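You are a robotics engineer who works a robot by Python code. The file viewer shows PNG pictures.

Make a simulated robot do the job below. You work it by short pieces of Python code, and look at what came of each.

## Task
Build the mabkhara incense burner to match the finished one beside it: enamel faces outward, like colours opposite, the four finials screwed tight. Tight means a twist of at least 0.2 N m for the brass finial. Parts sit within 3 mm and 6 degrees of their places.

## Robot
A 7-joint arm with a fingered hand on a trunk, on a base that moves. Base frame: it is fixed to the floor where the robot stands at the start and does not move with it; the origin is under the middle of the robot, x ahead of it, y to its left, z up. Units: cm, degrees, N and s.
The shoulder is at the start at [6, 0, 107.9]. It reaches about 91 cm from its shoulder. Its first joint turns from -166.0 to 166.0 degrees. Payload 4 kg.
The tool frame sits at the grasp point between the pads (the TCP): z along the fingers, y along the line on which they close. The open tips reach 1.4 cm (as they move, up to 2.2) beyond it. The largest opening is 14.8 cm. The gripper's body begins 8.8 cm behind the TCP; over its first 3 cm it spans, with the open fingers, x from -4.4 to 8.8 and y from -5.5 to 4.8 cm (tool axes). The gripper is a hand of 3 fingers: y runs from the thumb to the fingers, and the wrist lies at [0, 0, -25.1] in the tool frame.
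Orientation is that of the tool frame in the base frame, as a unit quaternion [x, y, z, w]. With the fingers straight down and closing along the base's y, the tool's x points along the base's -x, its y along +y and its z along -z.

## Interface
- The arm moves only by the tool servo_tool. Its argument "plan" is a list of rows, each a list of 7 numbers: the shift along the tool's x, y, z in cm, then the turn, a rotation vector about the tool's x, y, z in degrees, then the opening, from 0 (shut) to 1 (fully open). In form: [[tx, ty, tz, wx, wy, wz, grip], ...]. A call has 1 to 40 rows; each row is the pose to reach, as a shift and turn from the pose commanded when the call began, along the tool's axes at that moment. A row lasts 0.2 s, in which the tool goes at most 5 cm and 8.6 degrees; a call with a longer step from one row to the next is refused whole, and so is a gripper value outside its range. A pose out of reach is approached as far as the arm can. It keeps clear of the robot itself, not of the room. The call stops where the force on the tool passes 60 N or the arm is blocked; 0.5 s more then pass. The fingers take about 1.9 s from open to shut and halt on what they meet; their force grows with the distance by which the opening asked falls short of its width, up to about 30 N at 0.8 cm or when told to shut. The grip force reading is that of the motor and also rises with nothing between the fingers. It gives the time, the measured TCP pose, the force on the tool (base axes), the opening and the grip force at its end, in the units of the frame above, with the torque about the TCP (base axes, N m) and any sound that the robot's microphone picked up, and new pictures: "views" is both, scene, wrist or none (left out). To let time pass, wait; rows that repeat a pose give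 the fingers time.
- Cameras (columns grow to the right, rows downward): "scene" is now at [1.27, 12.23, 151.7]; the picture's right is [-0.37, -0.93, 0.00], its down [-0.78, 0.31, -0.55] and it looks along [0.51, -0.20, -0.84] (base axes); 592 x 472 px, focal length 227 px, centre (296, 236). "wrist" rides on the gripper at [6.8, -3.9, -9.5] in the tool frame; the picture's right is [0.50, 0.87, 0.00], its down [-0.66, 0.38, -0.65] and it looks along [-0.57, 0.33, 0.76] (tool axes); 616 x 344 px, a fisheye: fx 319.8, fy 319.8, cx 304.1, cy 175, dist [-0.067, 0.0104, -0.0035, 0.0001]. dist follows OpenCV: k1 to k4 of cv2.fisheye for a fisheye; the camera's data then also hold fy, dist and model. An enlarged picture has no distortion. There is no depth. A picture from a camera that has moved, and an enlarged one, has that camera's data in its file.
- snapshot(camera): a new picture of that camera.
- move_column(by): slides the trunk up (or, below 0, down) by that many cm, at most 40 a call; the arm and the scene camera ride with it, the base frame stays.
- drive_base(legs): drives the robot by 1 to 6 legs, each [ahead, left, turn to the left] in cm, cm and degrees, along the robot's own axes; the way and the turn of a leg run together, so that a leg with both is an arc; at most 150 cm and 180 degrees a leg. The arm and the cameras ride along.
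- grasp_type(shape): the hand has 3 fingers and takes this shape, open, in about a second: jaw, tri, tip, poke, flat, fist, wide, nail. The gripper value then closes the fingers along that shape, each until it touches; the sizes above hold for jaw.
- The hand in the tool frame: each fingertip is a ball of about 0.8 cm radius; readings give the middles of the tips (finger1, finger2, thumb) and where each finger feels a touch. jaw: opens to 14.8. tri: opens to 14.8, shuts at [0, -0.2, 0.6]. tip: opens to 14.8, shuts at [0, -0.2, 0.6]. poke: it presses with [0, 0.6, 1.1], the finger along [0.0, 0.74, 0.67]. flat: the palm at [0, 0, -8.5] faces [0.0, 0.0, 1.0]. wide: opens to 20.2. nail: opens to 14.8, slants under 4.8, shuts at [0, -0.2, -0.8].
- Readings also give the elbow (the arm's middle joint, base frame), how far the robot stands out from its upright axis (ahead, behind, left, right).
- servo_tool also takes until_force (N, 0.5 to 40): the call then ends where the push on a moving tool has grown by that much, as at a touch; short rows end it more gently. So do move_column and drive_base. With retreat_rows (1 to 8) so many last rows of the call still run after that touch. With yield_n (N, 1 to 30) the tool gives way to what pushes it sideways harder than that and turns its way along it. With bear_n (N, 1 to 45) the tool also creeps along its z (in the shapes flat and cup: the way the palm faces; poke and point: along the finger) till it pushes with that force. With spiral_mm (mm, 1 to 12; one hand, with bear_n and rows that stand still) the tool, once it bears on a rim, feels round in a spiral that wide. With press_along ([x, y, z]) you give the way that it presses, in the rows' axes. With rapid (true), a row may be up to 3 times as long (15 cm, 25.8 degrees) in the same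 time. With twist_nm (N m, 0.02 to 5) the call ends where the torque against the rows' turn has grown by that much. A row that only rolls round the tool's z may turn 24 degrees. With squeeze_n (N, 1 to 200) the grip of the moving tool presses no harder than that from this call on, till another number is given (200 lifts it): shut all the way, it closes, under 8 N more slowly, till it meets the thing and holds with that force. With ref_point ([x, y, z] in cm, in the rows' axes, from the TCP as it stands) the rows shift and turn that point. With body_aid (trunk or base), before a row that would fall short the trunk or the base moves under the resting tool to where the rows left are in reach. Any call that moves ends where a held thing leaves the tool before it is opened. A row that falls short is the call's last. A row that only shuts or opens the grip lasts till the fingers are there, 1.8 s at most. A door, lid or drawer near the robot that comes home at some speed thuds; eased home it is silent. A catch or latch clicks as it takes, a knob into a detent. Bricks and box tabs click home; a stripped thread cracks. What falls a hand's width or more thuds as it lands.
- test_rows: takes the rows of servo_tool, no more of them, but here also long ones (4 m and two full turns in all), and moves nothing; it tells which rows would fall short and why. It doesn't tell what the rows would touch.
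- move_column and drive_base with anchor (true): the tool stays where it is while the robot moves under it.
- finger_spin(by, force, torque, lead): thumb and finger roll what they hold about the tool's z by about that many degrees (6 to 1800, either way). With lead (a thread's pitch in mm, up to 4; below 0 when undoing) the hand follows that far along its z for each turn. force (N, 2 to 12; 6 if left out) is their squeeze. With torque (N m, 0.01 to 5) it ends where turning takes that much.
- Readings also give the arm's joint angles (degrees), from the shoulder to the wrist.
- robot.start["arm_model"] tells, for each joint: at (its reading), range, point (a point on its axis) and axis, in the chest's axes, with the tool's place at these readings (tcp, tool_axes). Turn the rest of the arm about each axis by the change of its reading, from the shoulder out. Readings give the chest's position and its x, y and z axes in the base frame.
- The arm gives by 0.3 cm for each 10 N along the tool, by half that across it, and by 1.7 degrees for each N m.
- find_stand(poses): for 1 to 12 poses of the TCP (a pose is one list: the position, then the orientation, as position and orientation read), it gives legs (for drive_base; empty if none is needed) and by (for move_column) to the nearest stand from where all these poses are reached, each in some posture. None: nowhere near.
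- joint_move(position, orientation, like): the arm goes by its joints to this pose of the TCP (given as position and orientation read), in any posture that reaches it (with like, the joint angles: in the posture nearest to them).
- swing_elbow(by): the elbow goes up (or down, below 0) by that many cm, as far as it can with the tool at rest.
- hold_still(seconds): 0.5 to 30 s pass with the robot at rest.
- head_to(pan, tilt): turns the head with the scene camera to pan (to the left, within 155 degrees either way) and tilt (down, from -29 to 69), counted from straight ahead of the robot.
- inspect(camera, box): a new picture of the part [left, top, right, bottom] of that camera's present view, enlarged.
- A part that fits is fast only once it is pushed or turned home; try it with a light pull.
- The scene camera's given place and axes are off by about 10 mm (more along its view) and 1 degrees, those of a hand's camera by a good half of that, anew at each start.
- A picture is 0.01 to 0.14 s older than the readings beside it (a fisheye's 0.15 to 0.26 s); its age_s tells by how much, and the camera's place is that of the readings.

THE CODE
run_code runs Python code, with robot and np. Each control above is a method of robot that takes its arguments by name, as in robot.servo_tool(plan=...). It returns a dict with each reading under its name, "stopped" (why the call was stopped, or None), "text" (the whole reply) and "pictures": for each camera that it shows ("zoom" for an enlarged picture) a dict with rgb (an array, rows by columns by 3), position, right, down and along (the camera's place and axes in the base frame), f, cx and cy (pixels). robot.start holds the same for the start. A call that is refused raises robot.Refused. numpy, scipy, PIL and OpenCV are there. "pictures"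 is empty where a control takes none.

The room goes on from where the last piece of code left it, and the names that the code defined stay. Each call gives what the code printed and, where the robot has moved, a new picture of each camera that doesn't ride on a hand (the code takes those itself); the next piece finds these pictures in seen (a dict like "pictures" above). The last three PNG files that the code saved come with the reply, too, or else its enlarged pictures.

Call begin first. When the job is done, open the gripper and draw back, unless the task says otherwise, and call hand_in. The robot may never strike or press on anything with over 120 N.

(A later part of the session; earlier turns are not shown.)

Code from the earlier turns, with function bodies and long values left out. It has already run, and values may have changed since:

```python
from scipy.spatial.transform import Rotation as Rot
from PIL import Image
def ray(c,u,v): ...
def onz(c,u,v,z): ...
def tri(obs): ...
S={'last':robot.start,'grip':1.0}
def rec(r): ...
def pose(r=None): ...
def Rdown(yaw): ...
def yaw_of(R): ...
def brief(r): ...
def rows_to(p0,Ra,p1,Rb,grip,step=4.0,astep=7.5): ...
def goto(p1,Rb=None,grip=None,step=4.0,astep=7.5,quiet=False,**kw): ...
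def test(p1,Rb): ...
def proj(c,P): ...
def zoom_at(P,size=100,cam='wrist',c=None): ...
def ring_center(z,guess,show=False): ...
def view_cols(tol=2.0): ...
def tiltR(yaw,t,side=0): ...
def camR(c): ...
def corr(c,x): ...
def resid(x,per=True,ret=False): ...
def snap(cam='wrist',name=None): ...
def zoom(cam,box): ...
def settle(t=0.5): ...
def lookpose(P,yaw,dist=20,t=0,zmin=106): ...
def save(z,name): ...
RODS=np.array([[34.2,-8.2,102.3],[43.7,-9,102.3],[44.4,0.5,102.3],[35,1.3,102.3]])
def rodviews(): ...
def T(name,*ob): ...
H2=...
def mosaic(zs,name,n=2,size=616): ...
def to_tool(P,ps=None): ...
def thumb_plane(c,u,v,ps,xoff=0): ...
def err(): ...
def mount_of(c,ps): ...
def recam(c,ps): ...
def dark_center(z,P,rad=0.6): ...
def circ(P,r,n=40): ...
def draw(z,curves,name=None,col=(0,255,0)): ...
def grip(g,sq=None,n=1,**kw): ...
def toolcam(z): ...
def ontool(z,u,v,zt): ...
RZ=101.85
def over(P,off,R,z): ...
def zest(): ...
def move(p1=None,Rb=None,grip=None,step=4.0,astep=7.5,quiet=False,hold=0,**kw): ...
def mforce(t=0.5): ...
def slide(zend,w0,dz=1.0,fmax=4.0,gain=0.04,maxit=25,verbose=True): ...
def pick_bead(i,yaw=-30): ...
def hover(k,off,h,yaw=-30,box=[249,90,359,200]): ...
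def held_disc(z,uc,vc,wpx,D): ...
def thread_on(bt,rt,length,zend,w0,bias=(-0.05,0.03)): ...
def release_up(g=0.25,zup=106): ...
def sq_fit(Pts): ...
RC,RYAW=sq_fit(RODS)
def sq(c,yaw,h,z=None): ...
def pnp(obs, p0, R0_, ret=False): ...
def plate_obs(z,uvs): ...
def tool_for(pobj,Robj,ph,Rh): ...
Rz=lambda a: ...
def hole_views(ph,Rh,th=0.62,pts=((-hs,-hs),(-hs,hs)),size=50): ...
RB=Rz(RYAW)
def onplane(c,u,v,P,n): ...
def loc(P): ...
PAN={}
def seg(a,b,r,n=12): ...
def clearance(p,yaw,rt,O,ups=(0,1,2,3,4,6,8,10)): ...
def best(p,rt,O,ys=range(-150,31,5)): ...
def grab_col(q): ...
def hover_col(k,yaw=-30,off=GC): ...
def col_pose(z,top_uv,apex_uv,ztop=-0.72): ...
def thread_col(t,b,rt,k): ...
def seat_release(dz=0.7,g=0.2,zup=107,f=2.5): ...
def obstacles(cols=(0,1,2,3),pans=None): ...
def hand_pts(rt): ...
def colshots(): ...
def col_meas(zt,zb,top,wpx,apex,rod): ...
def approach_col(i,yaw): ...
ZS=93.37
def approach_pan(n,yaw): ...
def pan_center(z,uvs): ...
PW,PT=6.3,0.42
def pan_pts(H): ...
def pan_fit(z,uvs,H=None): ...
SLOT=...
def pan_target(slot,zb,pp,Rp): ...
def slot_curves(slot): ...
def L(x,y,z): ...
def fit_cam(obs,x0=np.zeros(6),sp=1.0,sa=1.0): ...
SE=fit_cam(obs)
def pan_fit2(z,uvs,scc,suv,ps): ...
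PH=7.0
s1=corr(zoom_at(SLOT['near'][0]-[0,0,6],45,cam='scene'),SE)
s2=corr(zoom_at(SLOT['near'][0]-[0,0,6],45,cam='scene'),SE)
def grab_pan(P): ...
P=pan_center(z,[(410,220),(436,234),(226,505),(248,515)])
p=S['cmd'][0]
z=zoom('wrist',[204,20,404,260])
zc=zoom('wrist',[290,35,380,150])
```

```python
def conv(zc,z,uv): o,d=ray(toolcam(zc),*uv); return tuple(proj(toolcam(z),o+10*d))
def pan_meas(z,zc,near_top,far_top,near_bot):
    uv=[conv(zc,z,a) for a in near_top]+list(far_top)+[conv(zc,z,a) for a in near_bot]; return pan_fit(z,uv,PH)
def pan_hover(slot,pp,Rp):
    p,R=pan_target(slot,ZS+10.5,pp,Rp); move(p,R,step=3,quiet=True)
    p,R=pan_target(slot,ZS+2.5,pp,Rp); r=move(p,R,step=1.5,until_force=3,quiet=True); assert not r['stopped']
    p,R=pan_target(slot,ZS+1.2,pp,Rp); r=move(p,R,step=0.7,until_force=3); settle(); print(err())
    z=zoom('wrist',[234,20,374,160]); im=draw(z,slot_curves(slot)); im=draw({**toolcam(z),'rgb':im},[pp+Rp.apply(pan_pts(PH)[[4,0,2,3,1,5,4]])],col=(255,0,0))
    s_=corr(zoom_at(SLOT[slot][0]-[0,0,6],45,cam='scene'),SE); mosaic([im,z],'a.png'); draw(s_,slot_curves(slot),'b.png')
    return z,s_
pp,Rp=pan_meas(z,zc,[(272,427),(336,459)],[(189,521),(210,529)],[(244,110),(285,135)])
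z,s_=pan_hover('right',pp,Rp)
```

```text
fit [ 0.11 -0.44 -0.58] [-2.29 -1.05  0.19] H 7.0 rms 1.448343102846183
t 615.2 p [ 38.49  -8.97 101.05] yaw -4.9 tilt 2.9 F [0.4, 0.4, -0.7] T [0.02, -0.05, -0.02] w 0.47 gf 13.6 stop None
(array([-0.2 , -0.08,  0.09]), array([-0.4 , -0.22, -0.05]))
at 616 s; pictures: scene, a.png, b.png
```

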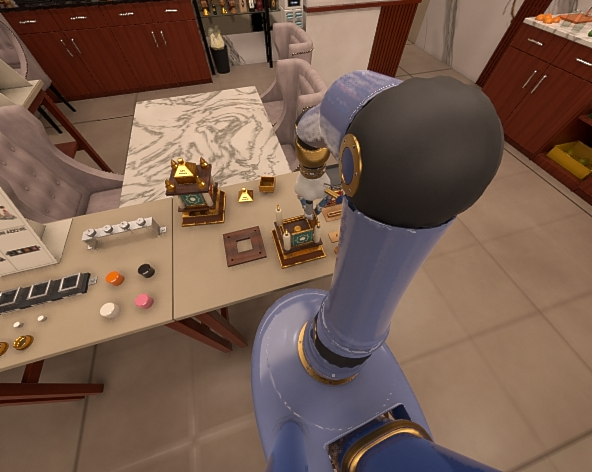

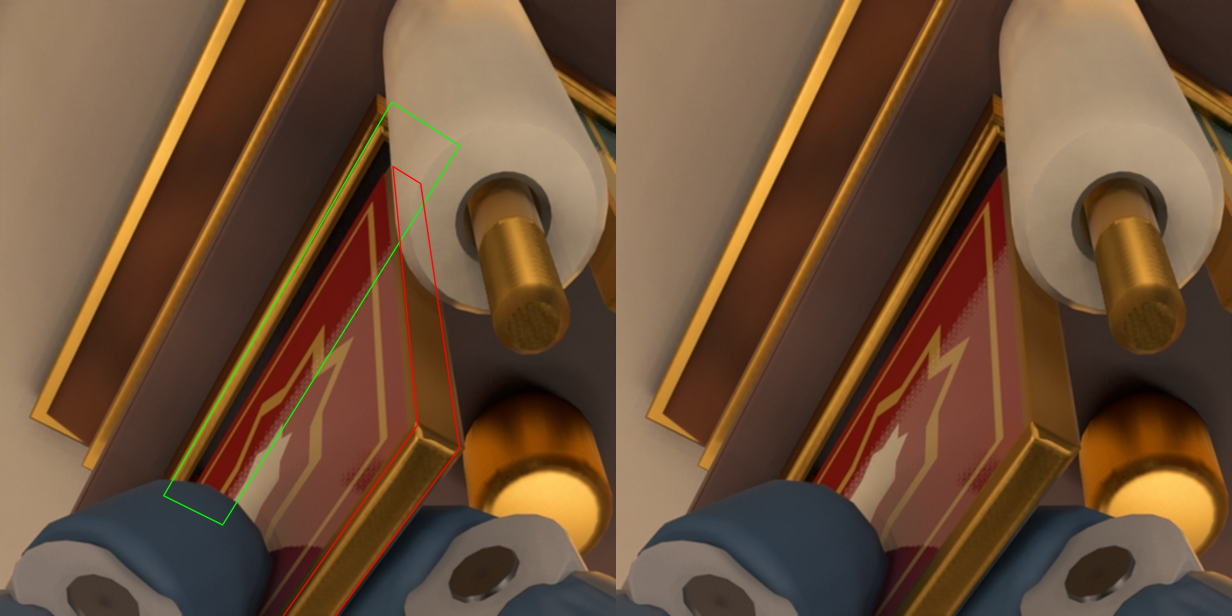

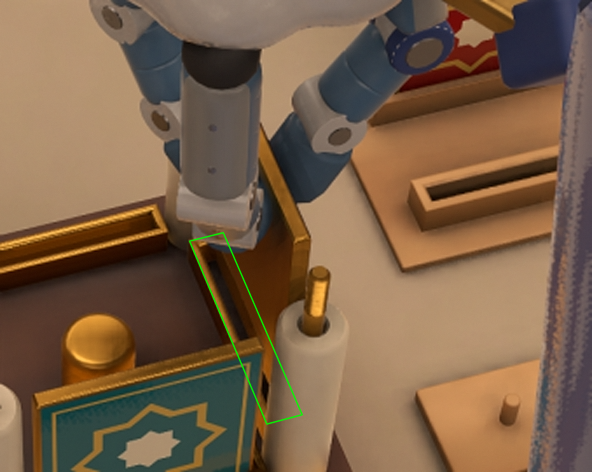

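```python
def tool_from_cam(z):
    zt=toolcam(z); Rm=camR(z)@camR(zt).T; R=Rot.from_matrix(Rm); return np.array(z['position'])-R.apply(zt['position']),R
def pan_offset(z,slot,pp,Rp,k,uv):
    ps=tool_from_cam(z); ps=(np.array([*ps[0][:2],(ps[0][2]+2*zest())/3]),Rot.from_matrix([ps[1].as_matrix(),S['cmd'][1].as_matrix(),pose()[1].as_matrix()]).mean())
    c=recam(z,ps); off=RODS[k]-onz(c,*uv,RODS[k][2])
    E=[ps[0]+off+ps[1].apply(pp+Rp.apply([a,0,h])) for h in (PH,0) for a in (PW/2,-PW/2)]
    print('off',off,[loc(e) for e in E],'slot',loc(SLOT[slot][0]))
    d=SLOT[slot][0]-(E[0]+E[1])/2; gap=(E[0][2]+E[1][2])/2-ZS; d[2]=0; print('d',d,'gap',gap,'err',err()[0]); return d,gap
def pan_insert(d,gap):
    p=S['cmd'][0]+d; p[:2]+=0.3*err()[0][:2]; move(p-[0,0,gap-0.4],step=0.5,until_force=3,quiet=True)
    r=move(p-[0,0,gap+0.75],step=0.12,until_force=3); print(mforce(),'depth',p[2]-gap-pose()[0][2]); return not r['stopped']
d,gap=pan_offset(z,'right',pp,Rp,0,(531,322))
ok=pan_insert(d,gap); save(zoom('wrist',[234,20,374,160]),'a.png')
```

```text
off [-0.13  0.1   0.  ] [array([-3.31, -4.6 , 94.64]), array([ 2.99, -4.6 , 94.66]), array([ -3.33,  -4.57, 101.64]), array([  2.97,  -4.57, 101.66])] slot [ -0.03  -4.57 101.87]
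d [0.13 0.02 0.  ] gap 1.2798096136023673 err [-0.2  -0.08  0.09]
t 618.5 p [38.7  -9.06 99.74] yaw -4.9 tilt 2.9 F [0.0, 0.0, 0.1] T [0.01, -0.02, -0.04] w 0.47 gf 13.9 stop stopped in row 7: the force on the tool changed by as much as was asked; the commanded pose now lies on the row's line, as far along as the tool got
[0.44 0.29 1.  ] depth -0.02950546102495366
at 619 s; pictures: scene, a.png
```

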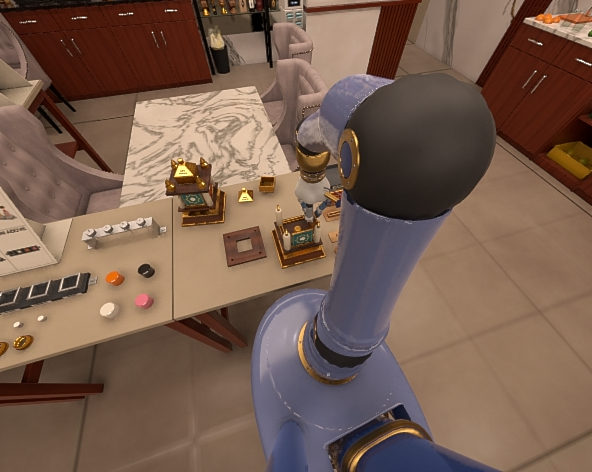

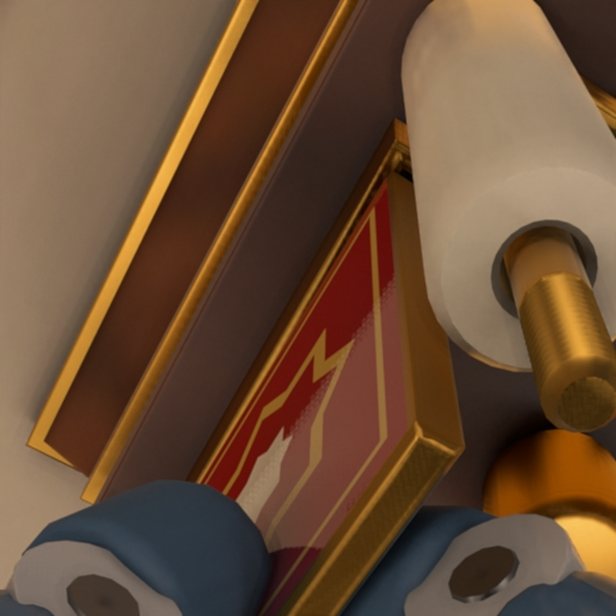

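```python
zc=zoom('wrist',[300,35,345,80]); s_=corr(zoom_at(L(2.5,-4.57,ZS),22,cam='scene'),SE); mosaic([zc,draw(s_,slot_curves('right'))],'a.png')
```

```text
at 619 s; pictures: a.png
```

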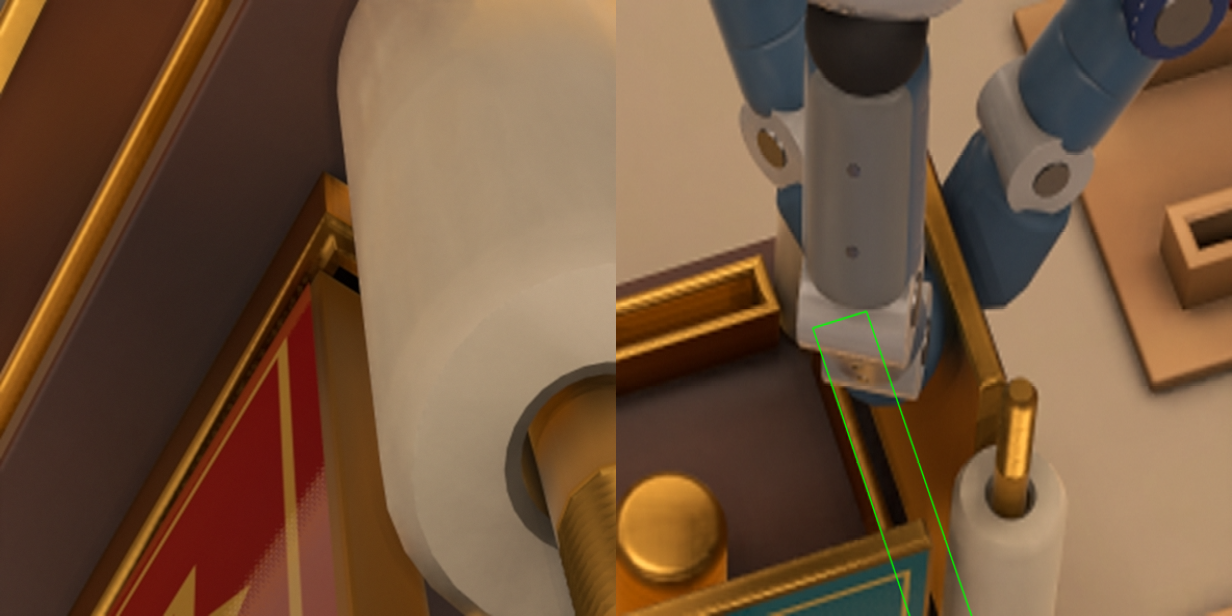

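```python
a=loc(onz(zc,327,218,ZS)); b=loc(onz(zc,317,270,ZS)); print(a,b,b-a)
print(loc(onz(zc,335,262,ZS-0.15))-a, loc(onz(zc,200,452,ZS))-a, loc(onz(zc,200,487,ZS))-a)
```

```text
[-3.49 -5.1  93.37] [-3.17 -4.97 93.37] [0.32 0.12 0.  ]
[ 0.25  0.23 -0.15] [1.81 0.07 0.  ] [2.03 0.2  0.  ]
at 619 s; pictures: none, as the robot has not moved
```

```python
p=S['cmd'][0]+[0,0,0.35]; move(p,quiet=True); p=p+RB.apply([0.03,0.2,0]); move(p); settle()
zc=zoom('wrist',[300,35,345,80])
r=move(p-[0,0,1.1],step=0.12,until_force=3); print(mforce()); mosaic([zc,zoom('wrist',[300,35,345,80])],'a.png')
```

```text
t 620.0 p [ 38.7   -8.62 100.05] yaw -4.9 tilt 3.0 F [-0.3, -0.3, -0.6] T [-0.03, 0.03, -0.02] w 0.47 gf 14.7 stop None
t 622.7 p [38.72 -8.63 98.99] yaw -4.9 tilt 2.8 F [0.0, -0.3, -1.2] T [-0.03, -0.02, 0.07] w 0.47 gf 13.8 stop None
[ 0.09 -0.34 -0.83]
at 623 s; pictures: scene, a.png
```

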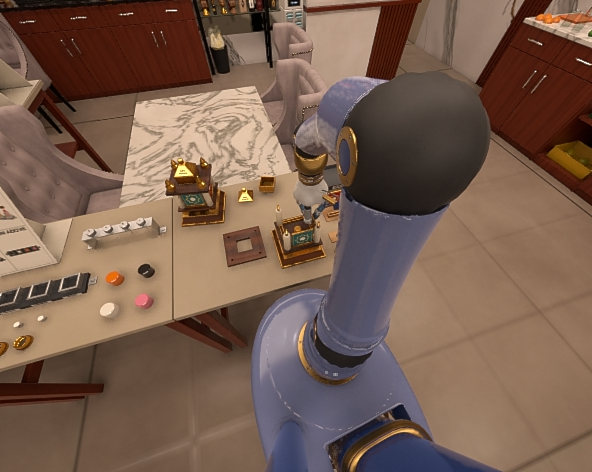

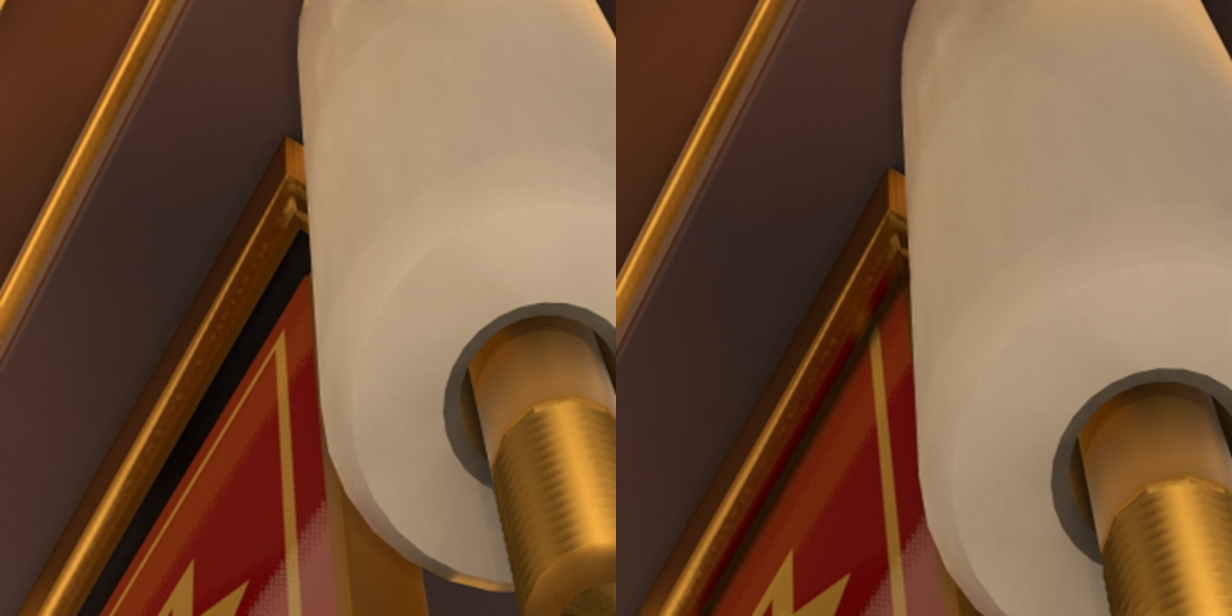

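```python
seat_release(dz=0.8,g=0.2,zup=107); settle(); save(zoom_at(SLOT['right'][0]-[0,0,6],180),'b.png')
z=approach_pan('red_back',-95); draw(z,[np.array(PAN['red_back'])],'a.png')
```

```text
t 624.6 p [38.76 -8.69 98.75] yaw -4.9 tilt 2.8 F [-0.8, -1.0, 2.1] T [-0.03, -0.02, -0.02] w 0.47 gf 14.0 stop stopped in row 4: the force on the tool changed by as much as was asked; the commanded pose now lies on the row's line, as far along as the tool got
seat at 98.75 True
t 626.1 p [38.78 -8.68 98.72] yaw -4.9 tilt 2.8 F [0.3, -0.4, 1.3] T [0.02, 0.02, -0.01] w 3.0 gf 0.0 stop None
   tips [[1.87, 1.21, 0.69], [-2.02, 1.09, 0.64], [-0.04, -2.26, 0.49]] []
t 634.7 p [ 50.59 -23.91 106.81] yaw -95.1 tilt 0.5 F [-0.5, -0.3, -0.4] T [-0.04, 0.0, -0.01] w 3.55 gf 0.1 stop None
   tips [[2.22, 1.35, 0.67], [-2.18, 1.27, 0.6], [0.03, -2.59, 0.57]] []
(array([-0.05, -0.09, -0.29]), array([-0.34, -0.31, -0.11])) [24.5, 32.3, -5.4, 89.9, 3.3, 57.6, -25.7]
at 637 s; pictures: scene, b.png, a.png
```

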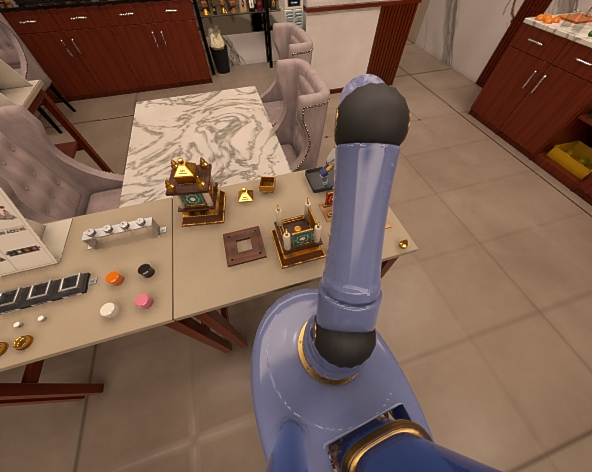

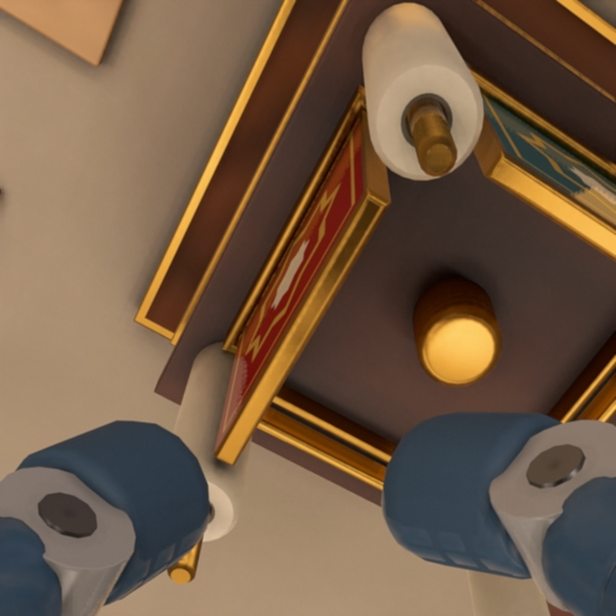

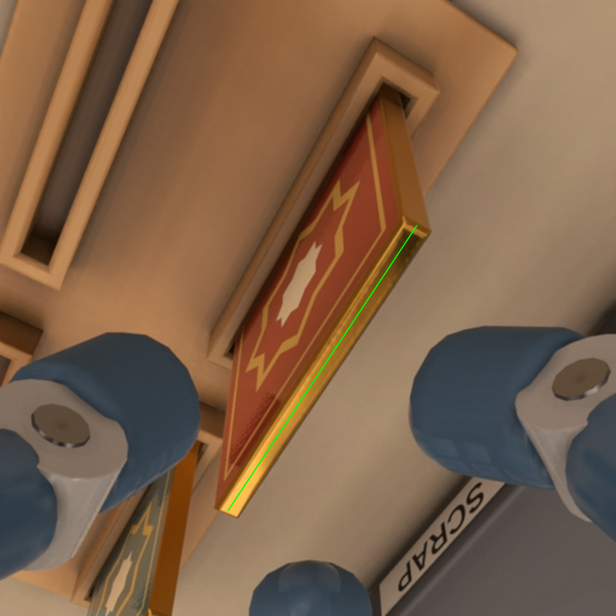

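```python
P=pan_center(z,[(405,219),(431,233),(216,507),(238,518)])
z0,z=grab_pan(P)
move([SLOT['left'][0][0],SLOT['left'][0][1],111],Rdown(RYAW-180),step=3); settle(); print(S['last']['joint angles'])
z=zoom('wrist',[204,20,404,260]); zc=zoom('wrist',[290,35,380,150]); mosaic([z,zc],'a.png')
```

```text
centre [ 50.34 -23.84  92.35] [ 50.55 -23.63  92.35] len 6.310989945705805 az 84.86557499502335 thick 0.4447355046395166
t 638.9 p [ 50.77 -23.85  91.7 ] yaw -95.1 tilt 0.3 F [-0.1, 0.1, -0.6] T [0.0, -0.01, 0.01] w 3.55 gf 0.1 stop None
t 641.0 p [ 50.76 -23.85  91.69] yaw -95.1 tilt 0.3 F [0.2, 0.8, 0.4] T [0.01, 0.01, -0.01] w 0.35 gf 13.7 stop None
   tips [[0.53, 0.35, 0.62], [-0.55, 0.44, 0.53], [0.01, -1.21, 0.62]] [('touch', [None, None, [-0.01, -0.68, 0.54]])]
F [ 0.   -0.5   0.18]
t 643.1 p [ 50.82 -23.81  93.93] yaw -95.1 tilt 0.5 F [1.2, 0.5, -0.6] T [0.0, -0.05, 0.02] w 0.35 gf 13.2 stop None
F [-0.17  0.16 -0.79]
load [ 0.02  0.07 -0.91] 0.35 [[0.53, 0.35, 0.62], [-0.55, 0.44, 0.53], [0.01, -1.21, 0.62]]
t 652.8 p [ 39.18  -0.26 110.85] yaw 174.8 tilt 0.1 F [0.3, 0.5, -0.7] T [-0.03, 0.0, 0.0] w 0.35 gf 14.0 stop None
[-0.9, -4.3, -1.3, 111.0, -0.1, 73.2, 94.7]
at 653 s; pictures: scene, a.png
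```

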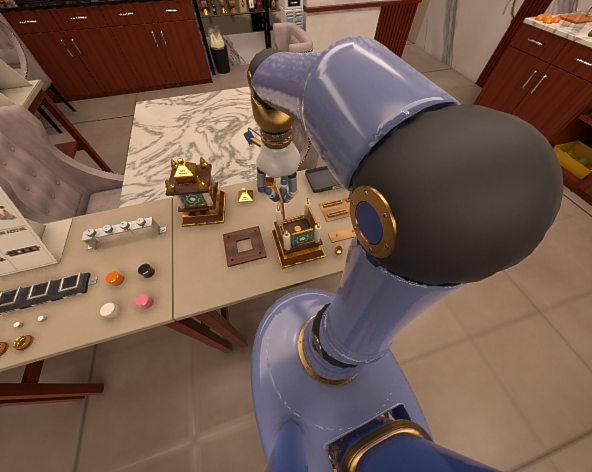

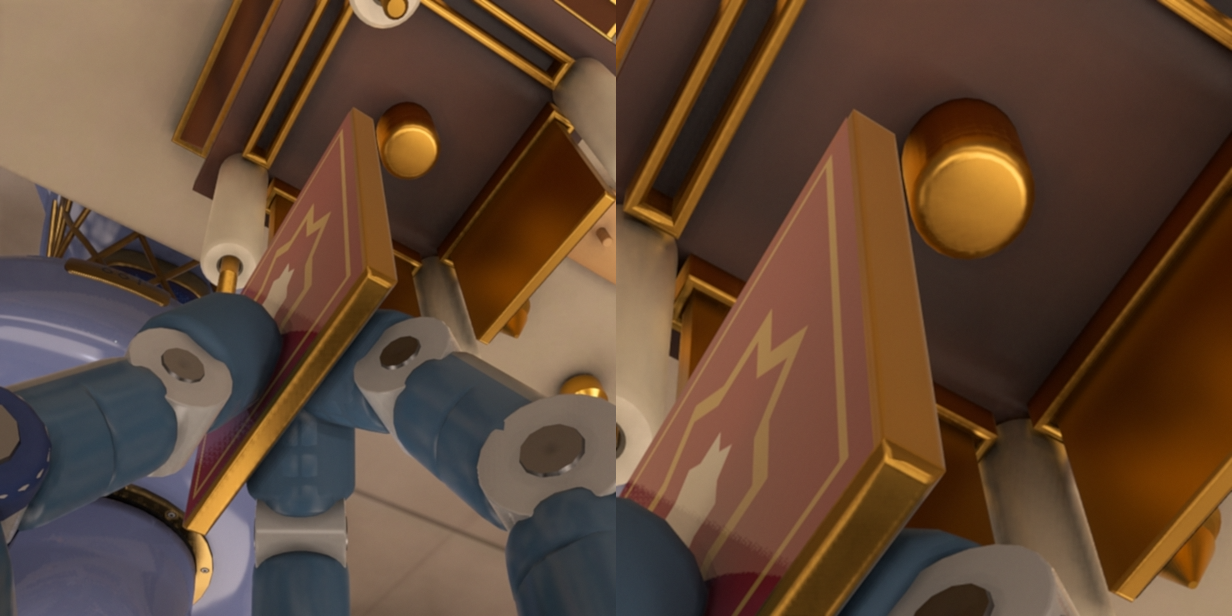

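```python
pp,Rp=pan_meas(z,zc,[(265,439),(330,473)],[(184,527),(206,537)],[(238,109),(280,134)])
def pan_hover2(slot,pp,Rp):
    p,R=pan_target(slot,ZS+10.5,pp,Rp); move(p,R,step=3,quiet=True)
    p,R=pan_target(slot,ZS+2.0,pp,Rp); r=move(p,R,step=1.5,until_force=3,quiet=True); assert not r['stopped']
    p,R=pan_target(slot,ZS+0.9,pp,Rp); r=move(p,R,step=0.5,until_force=3,quiet=True)
    p,R=pan_target(slot,ZS+0.45,pp,Rp); r=move(p,R,step=0.3,until_force=3); settle(); print(err())
    return slot_look(slot,pp,Rp)
def slot_look(slot,pp,Rp):
    z=zoom('wrist',[290,30,360,100]); im=draw({**toolcam(z),'rgb':z['rgb']},[pp+Rp.apply(pan_pts(PH)[[4,0,2,3,1,5,4]])],col=(255,0,0))
    im=draw({**z,'rgb':im},slot_curves(slot))
    s_=corr(zoom_at(SLOT[slot][0]-[0,0,7],36,cam='scene'),SE); mosaic([im,z],'a.png'); draw(s_,slot_curves(slot),'b.png')
    return z,s_
z,s_=pan_hover2('left',pp,Rp)
```

```text
fit [ 0.11 -0.51 -0.8 ] [-2.01 -0.73  0.14] H 7.0 rms 1.561876621747718
t 659.3 p [39.16 -0.72 99.81] yaw 174.9 tilt 2.1 F [0.4, 0.5, -0.3] T [0.01, 0.01, 0.0] w 0.35 gf 13.3 stop None
(array([-0.08, -0.05, -0.18]), array([-0.27, -0.43, -0.36]))
at 660 s; pictures: scene, a.png, b.png
```

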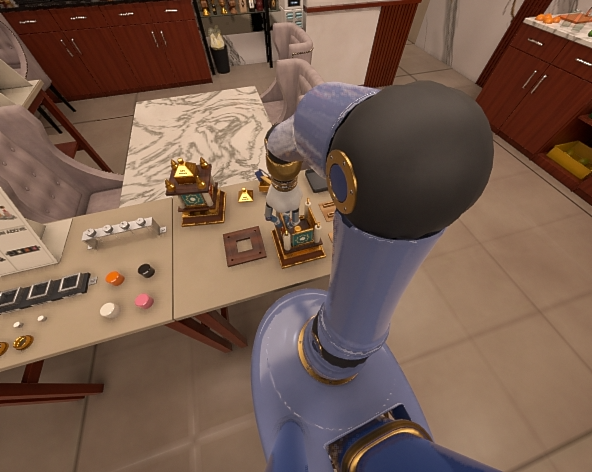

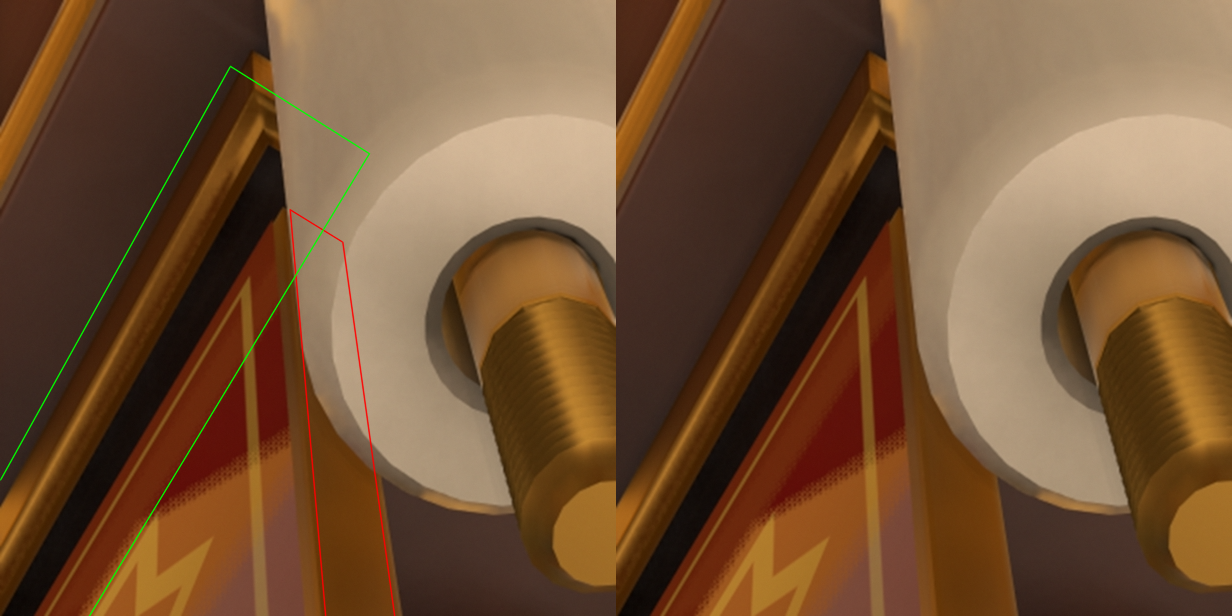

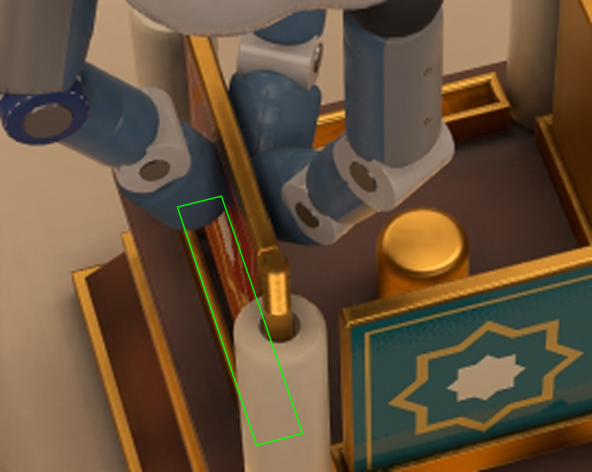

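```python
def corner_fix(z,slot,pp,uvs,uvp):
    gap=zest()-(pp[2]+PH)-ZS; R=Rz(RYAW+SLOT[slot][1]); a=onz(z,*uvs,ZS); b=onz(z,*uvp,ZS+gap); o=R.inv().apply(b-a); print('gap',gap,'offset',o)
    d=R.apply([0.375-o[0],0.34-o[1],0]); print('d',d); return d,gap
d,gap=corner_fix(z,'left',pp,(255,90),(281,208))
def pan_down(d,gap):
    p=S['cmd'][0]+d; move(p,quiet=True)
    r=move(p-[0,0,gap+0.7],step=0.12,until_force=3); dep=p[2]-gap-pose()[0][2]; print(mforce(),'depth',dep); return dep>0.4
ok=pan_down(d,gap); save(zoom('wrist',[290,30,360,100]),'a.png')
```

```text
gap 0.3431614876009945 offset [0.48 0.49 0.34]
d [0.11 0.14 0.  ]
t 662.6 p [39.39 -0.49 98.82] yaw 175.0 tilt 2.1 F [-0.8, -0.7, -1.0] T [-0.01, 0.02, -0.05] w 0.35 gf 14.1 stop None
[-0.47 -0.3  -0.75] depth 0.8428527304276798
at 663 s; pictures: scene, a.png
```

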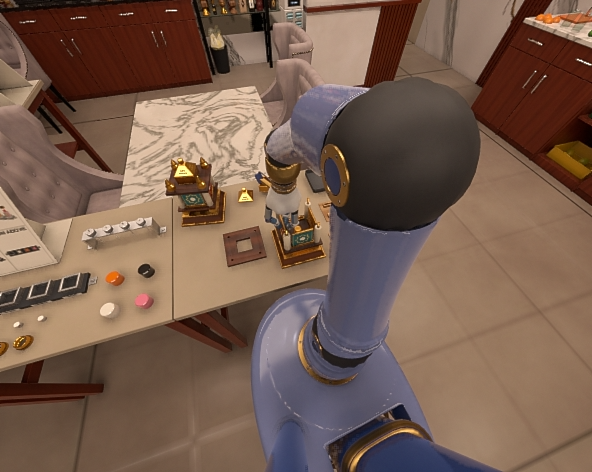

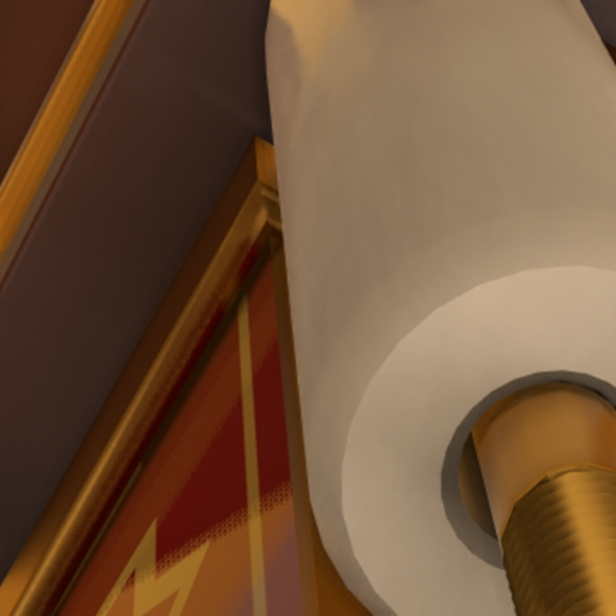

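```python
seat_release(dz=0.8,g=0.2,zup=107); settle(); save(zoom_at(SLOT['left'][0]-[0,0,6],180),'b.png')
SLOT['far']=(SLOT['far'][0],-90)
z=approach_pan('teal_back',-275); draw(z,[np.array(PAN['teal_back'])],'a.png')
```

```text
t 664.7 p [39.42 -0.6  98.64] yaw 174.9 tilt 2.1 F [-1.0, 0.3, 1.5] T [0.01, 0.03, 0.02] w 0.36 gf 14.7 stop stopped in row 5: the force on the tool changed by as much as was asked; the commanded pose now lies on the row's line, as far along as the tool got
seat at 98.64 True
t 666.1 p [39.44 -0.6  98.61] yaw 174.9 tilt 2.1 F [0.0, 0.5, -0.4] T [0.01, 0.0, 0.0] w 2.93 gf 0.1 stop None
   tips [[1.93, 1.22, 0.6], [-1.91, 1.12, 0.63], [0.0, -2.28, 0.55]] []
t 674.9 p [ 48.85 -33.29 107.06] yaw 85.1 tilt 0.3 F [0.1, 0.0, -0.2] T [0.0, 0.0, 0.02] w 3.5 gf 0.0 stop None
   tips [[2.18, 1.33, 0.61], [-2.19, 1.2, 0.58], [-0.06, -2.64, 0.63]] []
(array([-0.23, -0.18,  0.  ]), array([-0.09, -0.24,  0.06])) [23.6, 40.6, -23.1, 78.4, 16.7, 64.1, 136.0]
at 677 s; pictures: scene, b.png, a.png
```

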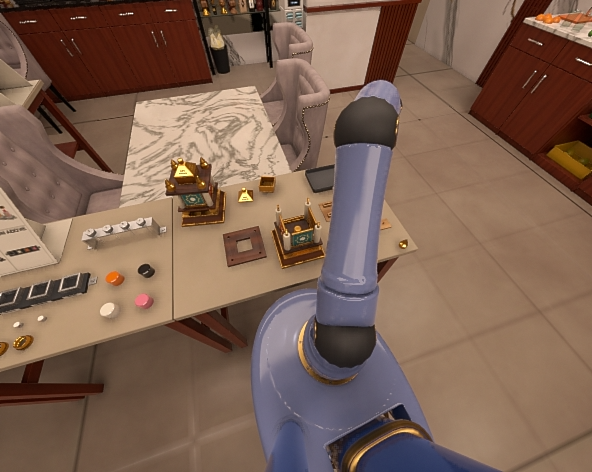

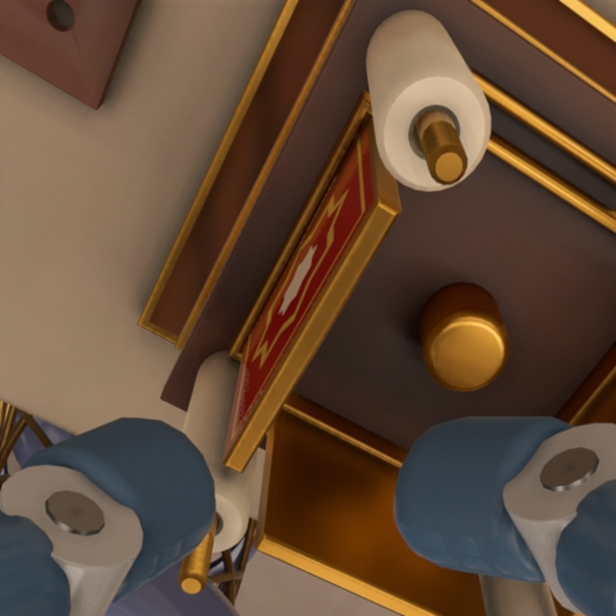

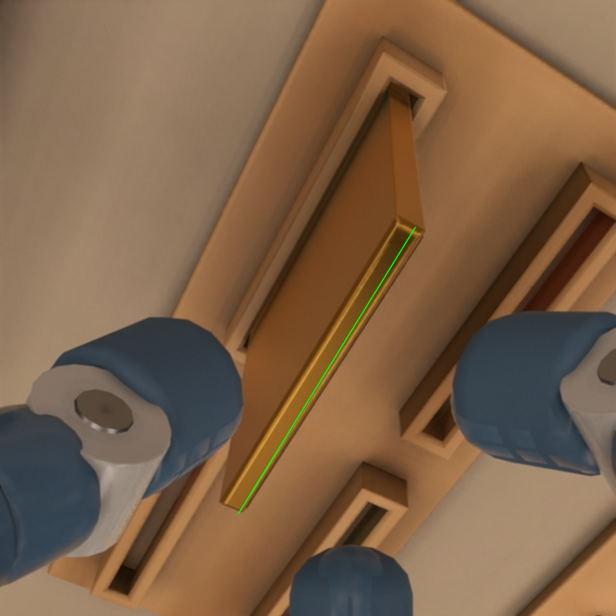

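```python
P=pan_center(z,[(398,219),(425,233),(220,502),(243,513)])
z0,z=grab_pan(P)
move([47,-20,111],Rdown(-185),step=3,quiet=True); move([SLOT['far'][0][0],SLOT['far'][0][1],111],Rdown(RYAW-90),step=3); settle(); print(S['last']['joint angles'])
z=zoom('wrist',[204,20,404,260]); zc=zoom('wrist',[290,35,380,150]); mosaic([z,zc],'a.png')
```

```text
centre [ 49.56 -33.28  92.35] [ 49.78 -32.96  92.35] len 6.311686563587419 az -95.11867831529452 thick 0.45530481619178537
t 679.0 p [ 49.11 -32.93  91.6 ] yaw 85.1 tilt 0.3 F [0.2, 0.3, 0.6] T [0.0, 0.0, 0.03] w 3.5 gf 0.0 stop None
t 681.1 p [ 49.11 -32.95  91.57] yaw 85.1 tilt 0.3 F [-0.2, 0.5, 0.0] T [0.01, 0.0, 0.0] w 0.63 gf 14.1 stop None
   tips [[0.5, 0.38, 0.47], [-0.62, 0.41, 0.39], [-0.01, -1.22, 0.52]] [('touch', [[0.29, 0.08, 0.5], None, [0.02, -0.59, 0.52]])]
F [ 0.33 -0.22 -0.07]
t 683.2 p [ 49.17 -33.16  93.72] yaw 85.1 tilt 0.3 F [0.0, 0.1, -0.2] T [0.03, -0.01, -0.03] w 0.63 gf 13.8 stop None
F [-0.25  0.04 -1.04]
load [ 0.13  0.32 -0.95] 0.61 [[0.5, 0.38, 0.47], [-0.62, 0.41, 0.39], [-0.01, -1.22, 0.52]]
t 695.8 p [ 43.57  -4.91 110.85] yaw -95.3 tilt 0.4 F [-0.1, -0.4, -2.1] T [0.03, 0.01, -0.04] w 0.63 gf 14.1 stop None
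[13.3, 3.5, 5.9, 102.3, -0.3, 74.0, -2.0]
at 696 s; pictures: scene, a.png
```

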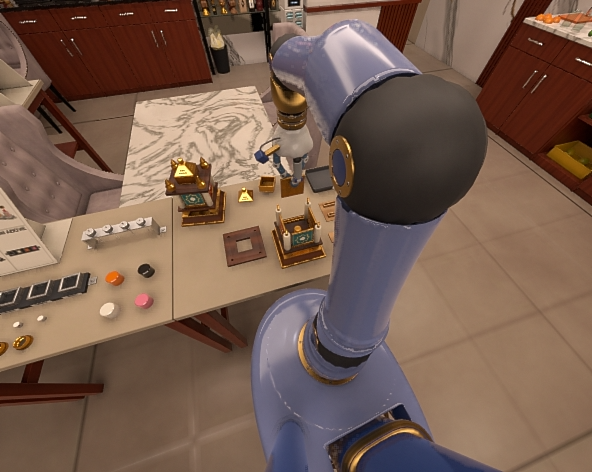

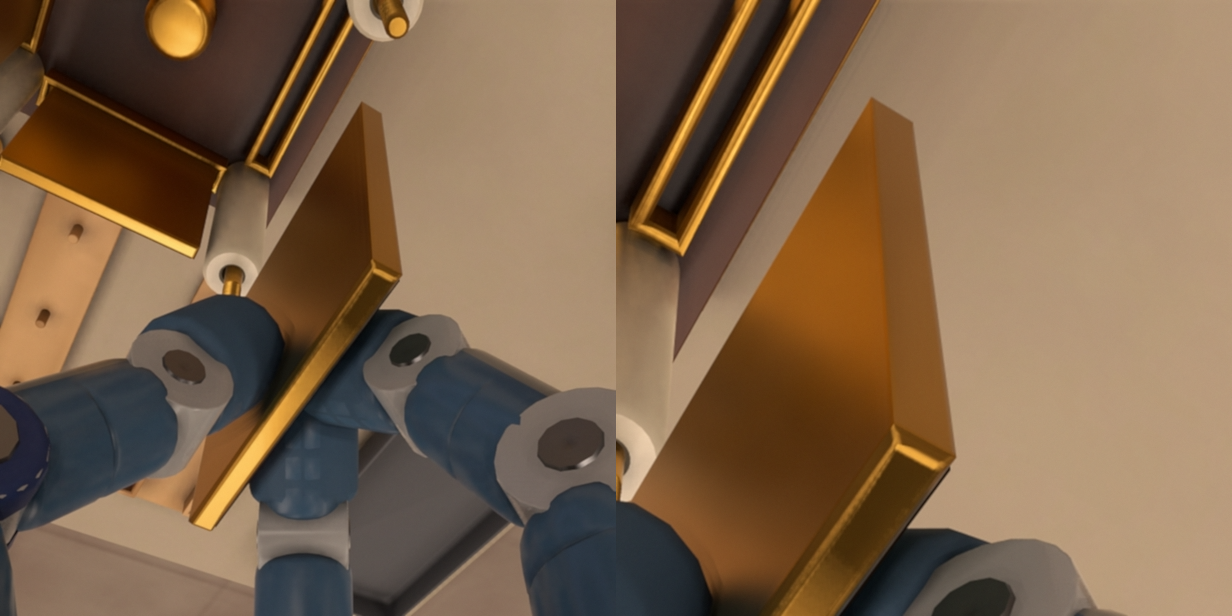

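```python
pp,Rp=pan_meas(z,zc,[(276,425),(340,458)],[(189,521),(211,531)],[(256,97),(298,122)])
z,s_=pan_hover2('far',pp,Rp)
```

```text
fit [ 0.23 -0.49 -0.75] [-2.76 -0.18 -0.16] H 7.0 rms 1.3967874132950326
t 702.6 p [43.92 -5.64 99.74] yaw -95.3 tilt 2.8 F [-0.5, 0.3, -0.5] T [-0.03, 0.01, 0.0] w 0.63 gf 13.7 stop None
(array([-0.09, -0.22, -0.3 ]), array([ 0.02,  0.  , -0.25]))
at 703 s; pictures: scene, a.png, b.png
```

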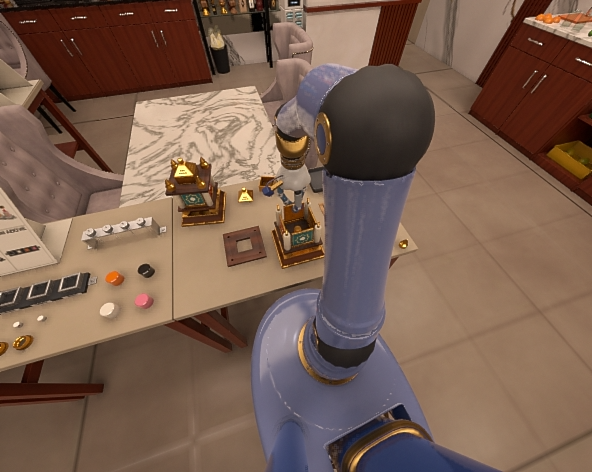

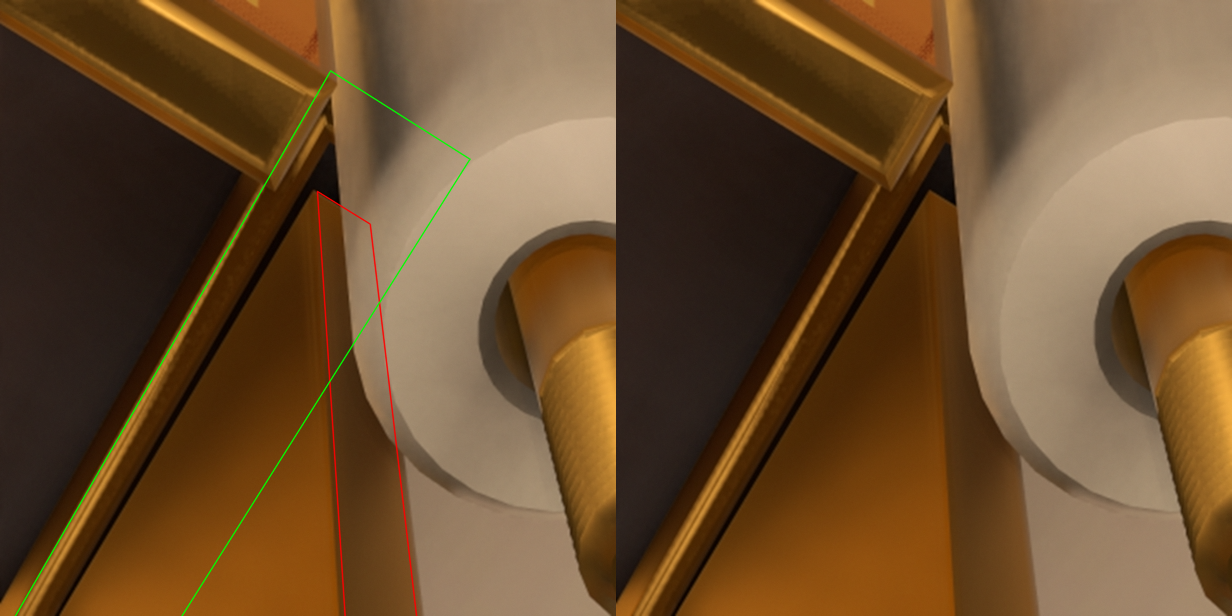

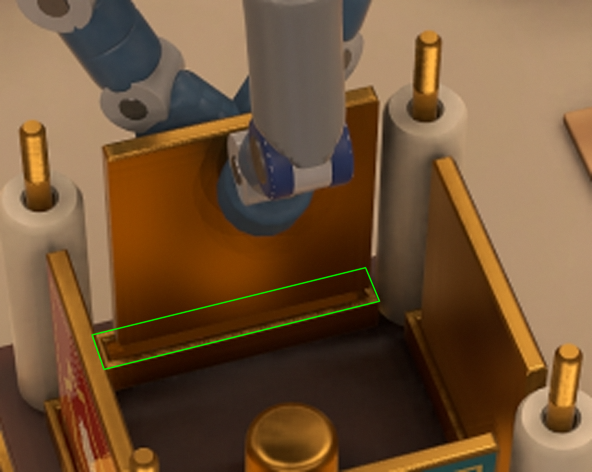

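```python
d,gap=corner_fix(z,'far',pp,(319,93),(315,190))
ok=pan_down(d,gap); save(zoom('wrist',[290,30,360,100]),'a.png')
if ok:
    seat_release(dz=0.8,g=0.2,zup=108); 
    p,R=lookpose([RC[0],RC[1],96],-35,26,t=25,zmin=109); move([p[0],p[1],110],Rdown(-35),quiet=True); grip(0.7); move(p,R); move(p+[0.1,0,0],quiet=True); settle()
    K2=zoom_at([RC[0],RC[1],96],210); save(K2,'b.png')
```

```text
gap 0.2789945434028738 offset [0.47 0.26 0.28]
d [0.09 0.08 0.  ]
t 705.6 p [44.07 -5.38 98.94] yaw -95.3 tilt 2.8 F [-0.3, 0.5, -0.9] T [-0.03, 0.0, -0.03] w 0.63 gf 14.6 stop None
[-0.05 -0.32 -0.75] depth 0.8261065599884176
t 707.9 p [44.03 -5.3  98.47] yaw -95.3 tilt 2.8 F [-0.4, 0.1, 0.5] T [0.0, -0.02, 0.01] w 0.61 gf 13.5 stop stopped in row 6: the force on the tool changed by as much as was asked; the commanded pose now lies on the row's line, as far along as the tool got
seat at 98.47 True
t 709.2 p [44.18 -5.39 98.42] yaw -95.3 tilt 2.8 F [0.7, 0.1, -0.4] T [0.02, 0.03, 0.01] w 3.07 gf 0.0 stop None
   tips [[1.92, 1.19, 0.62], [-1.87, 1.09, 0.44], [-0.06, -2.34, 0.58]] []
t 717.6 p [ 34.75  -4.4  110.06] yaw -34.9 tilt 0.2 F [0.9, 0.2, -0.1] T [0.02, 0.01, 0.0] w 10.01 gf 0.1 stop None
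   tips [[5.11, 2.97, 0.54], [-5.05, 3.04, 0.58], [0.06, -5.94, 0.61]] []
t 718.8 p [ 35.11  -4.31 109.06] yaw -32.5 tilt 25.2 F [-0.1, 0.4, -0.5] T [-0.01, 0.01, 0.0] w 10.01 gf 0.1 stop None
at 720 s; pictures: scene, a.png, b.png
```

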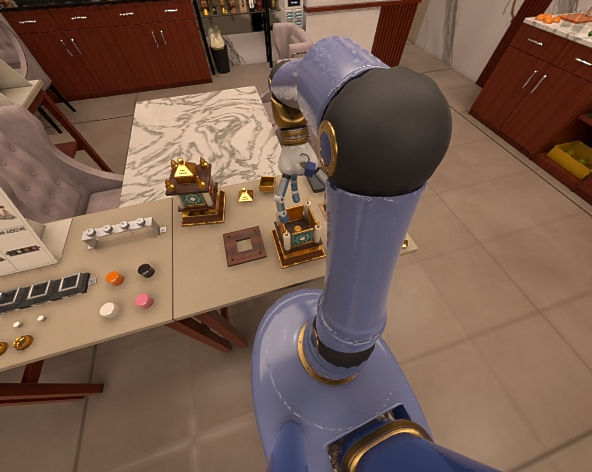

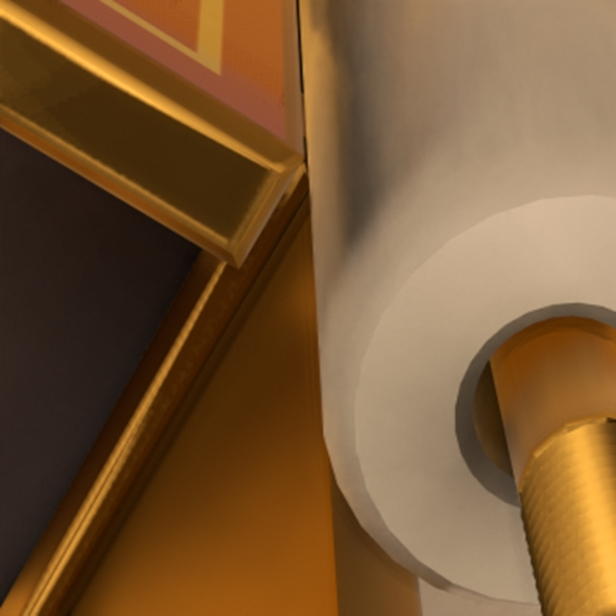

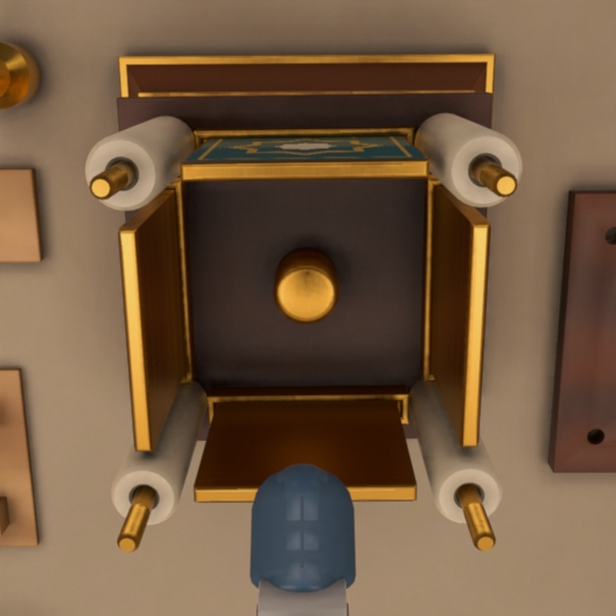

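```python
rt_=np.array([onz(K2,*uv,RZ+0.03) for uv in ((100,187),(128,543),(485,543),(505,185))]); c_,y_=sq_fit(rt_); print('rods',c_,y_,np.linalg.norm(rt_-np.roll(rt_,1,0),axis=1))
Rl=Rz(y_).inv()
for n,uvs in (('near',((182,172),(428,169))),('far',((195,495),(416,493))),('right',((127,231),(143,451))),('left',((481,224),(470,446))),('cols',((117,175),(143,495),(470,495),(490,172)))):
    print(n,[Rl.apply(onz(K2,*uv,99.3 if n!='cols' else 99.5)-c_)[:2] for uv in uvs])
TC,TYAW=sq_fit(H2); print(TC,TYAW)
move([38,8,110],Rdown(-35),quiet=True); move([TC[0]-4,TC[1]+2,98],Rdown(-35),grip=0.7); move([TC[0]-4,TC[1]+2,97],quiet=True); settle()
z=zoom_at(TC,280); draw(z,[circ([*q[:2],86.0],0.39) for q in H2]+[sq(TC,TYAW,6.375,86.0),sq(TC,TYAW,2.435,86.0)],'a.png')
```

```text
rods [ 39.02  -4.77 101.88] -4.98059036132098 [9.23 9.21 9.21 9.24]
near [array([-4.61, -3.13]), array([-4.65,  3.19])]
far [array([ 4.64, -3.2 ]), array([4.61, 3.14])]
right [array([-3.08, -4.65]), array([ 3.25, -4.61])]
left [array([-3.21,  4.62]), array([3.14, 4.62])]
cols [array([-4.57, -4.77]), array([ 4.53, -4.65]), array([4.57, 4.65]), array([-4.59,  4.74])]
[45.18 12.25 86.03] -4.971998639624012
t 722.3 p [41.39 13.88 98.13] yaw -35.2 tilt 0.3 F [0.5, -0.4, 0.2] T [0.01, -0.01, -0.03] w 10.01 gf 0.1 stop None
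at 723 s; pictures: scene, a.png
```

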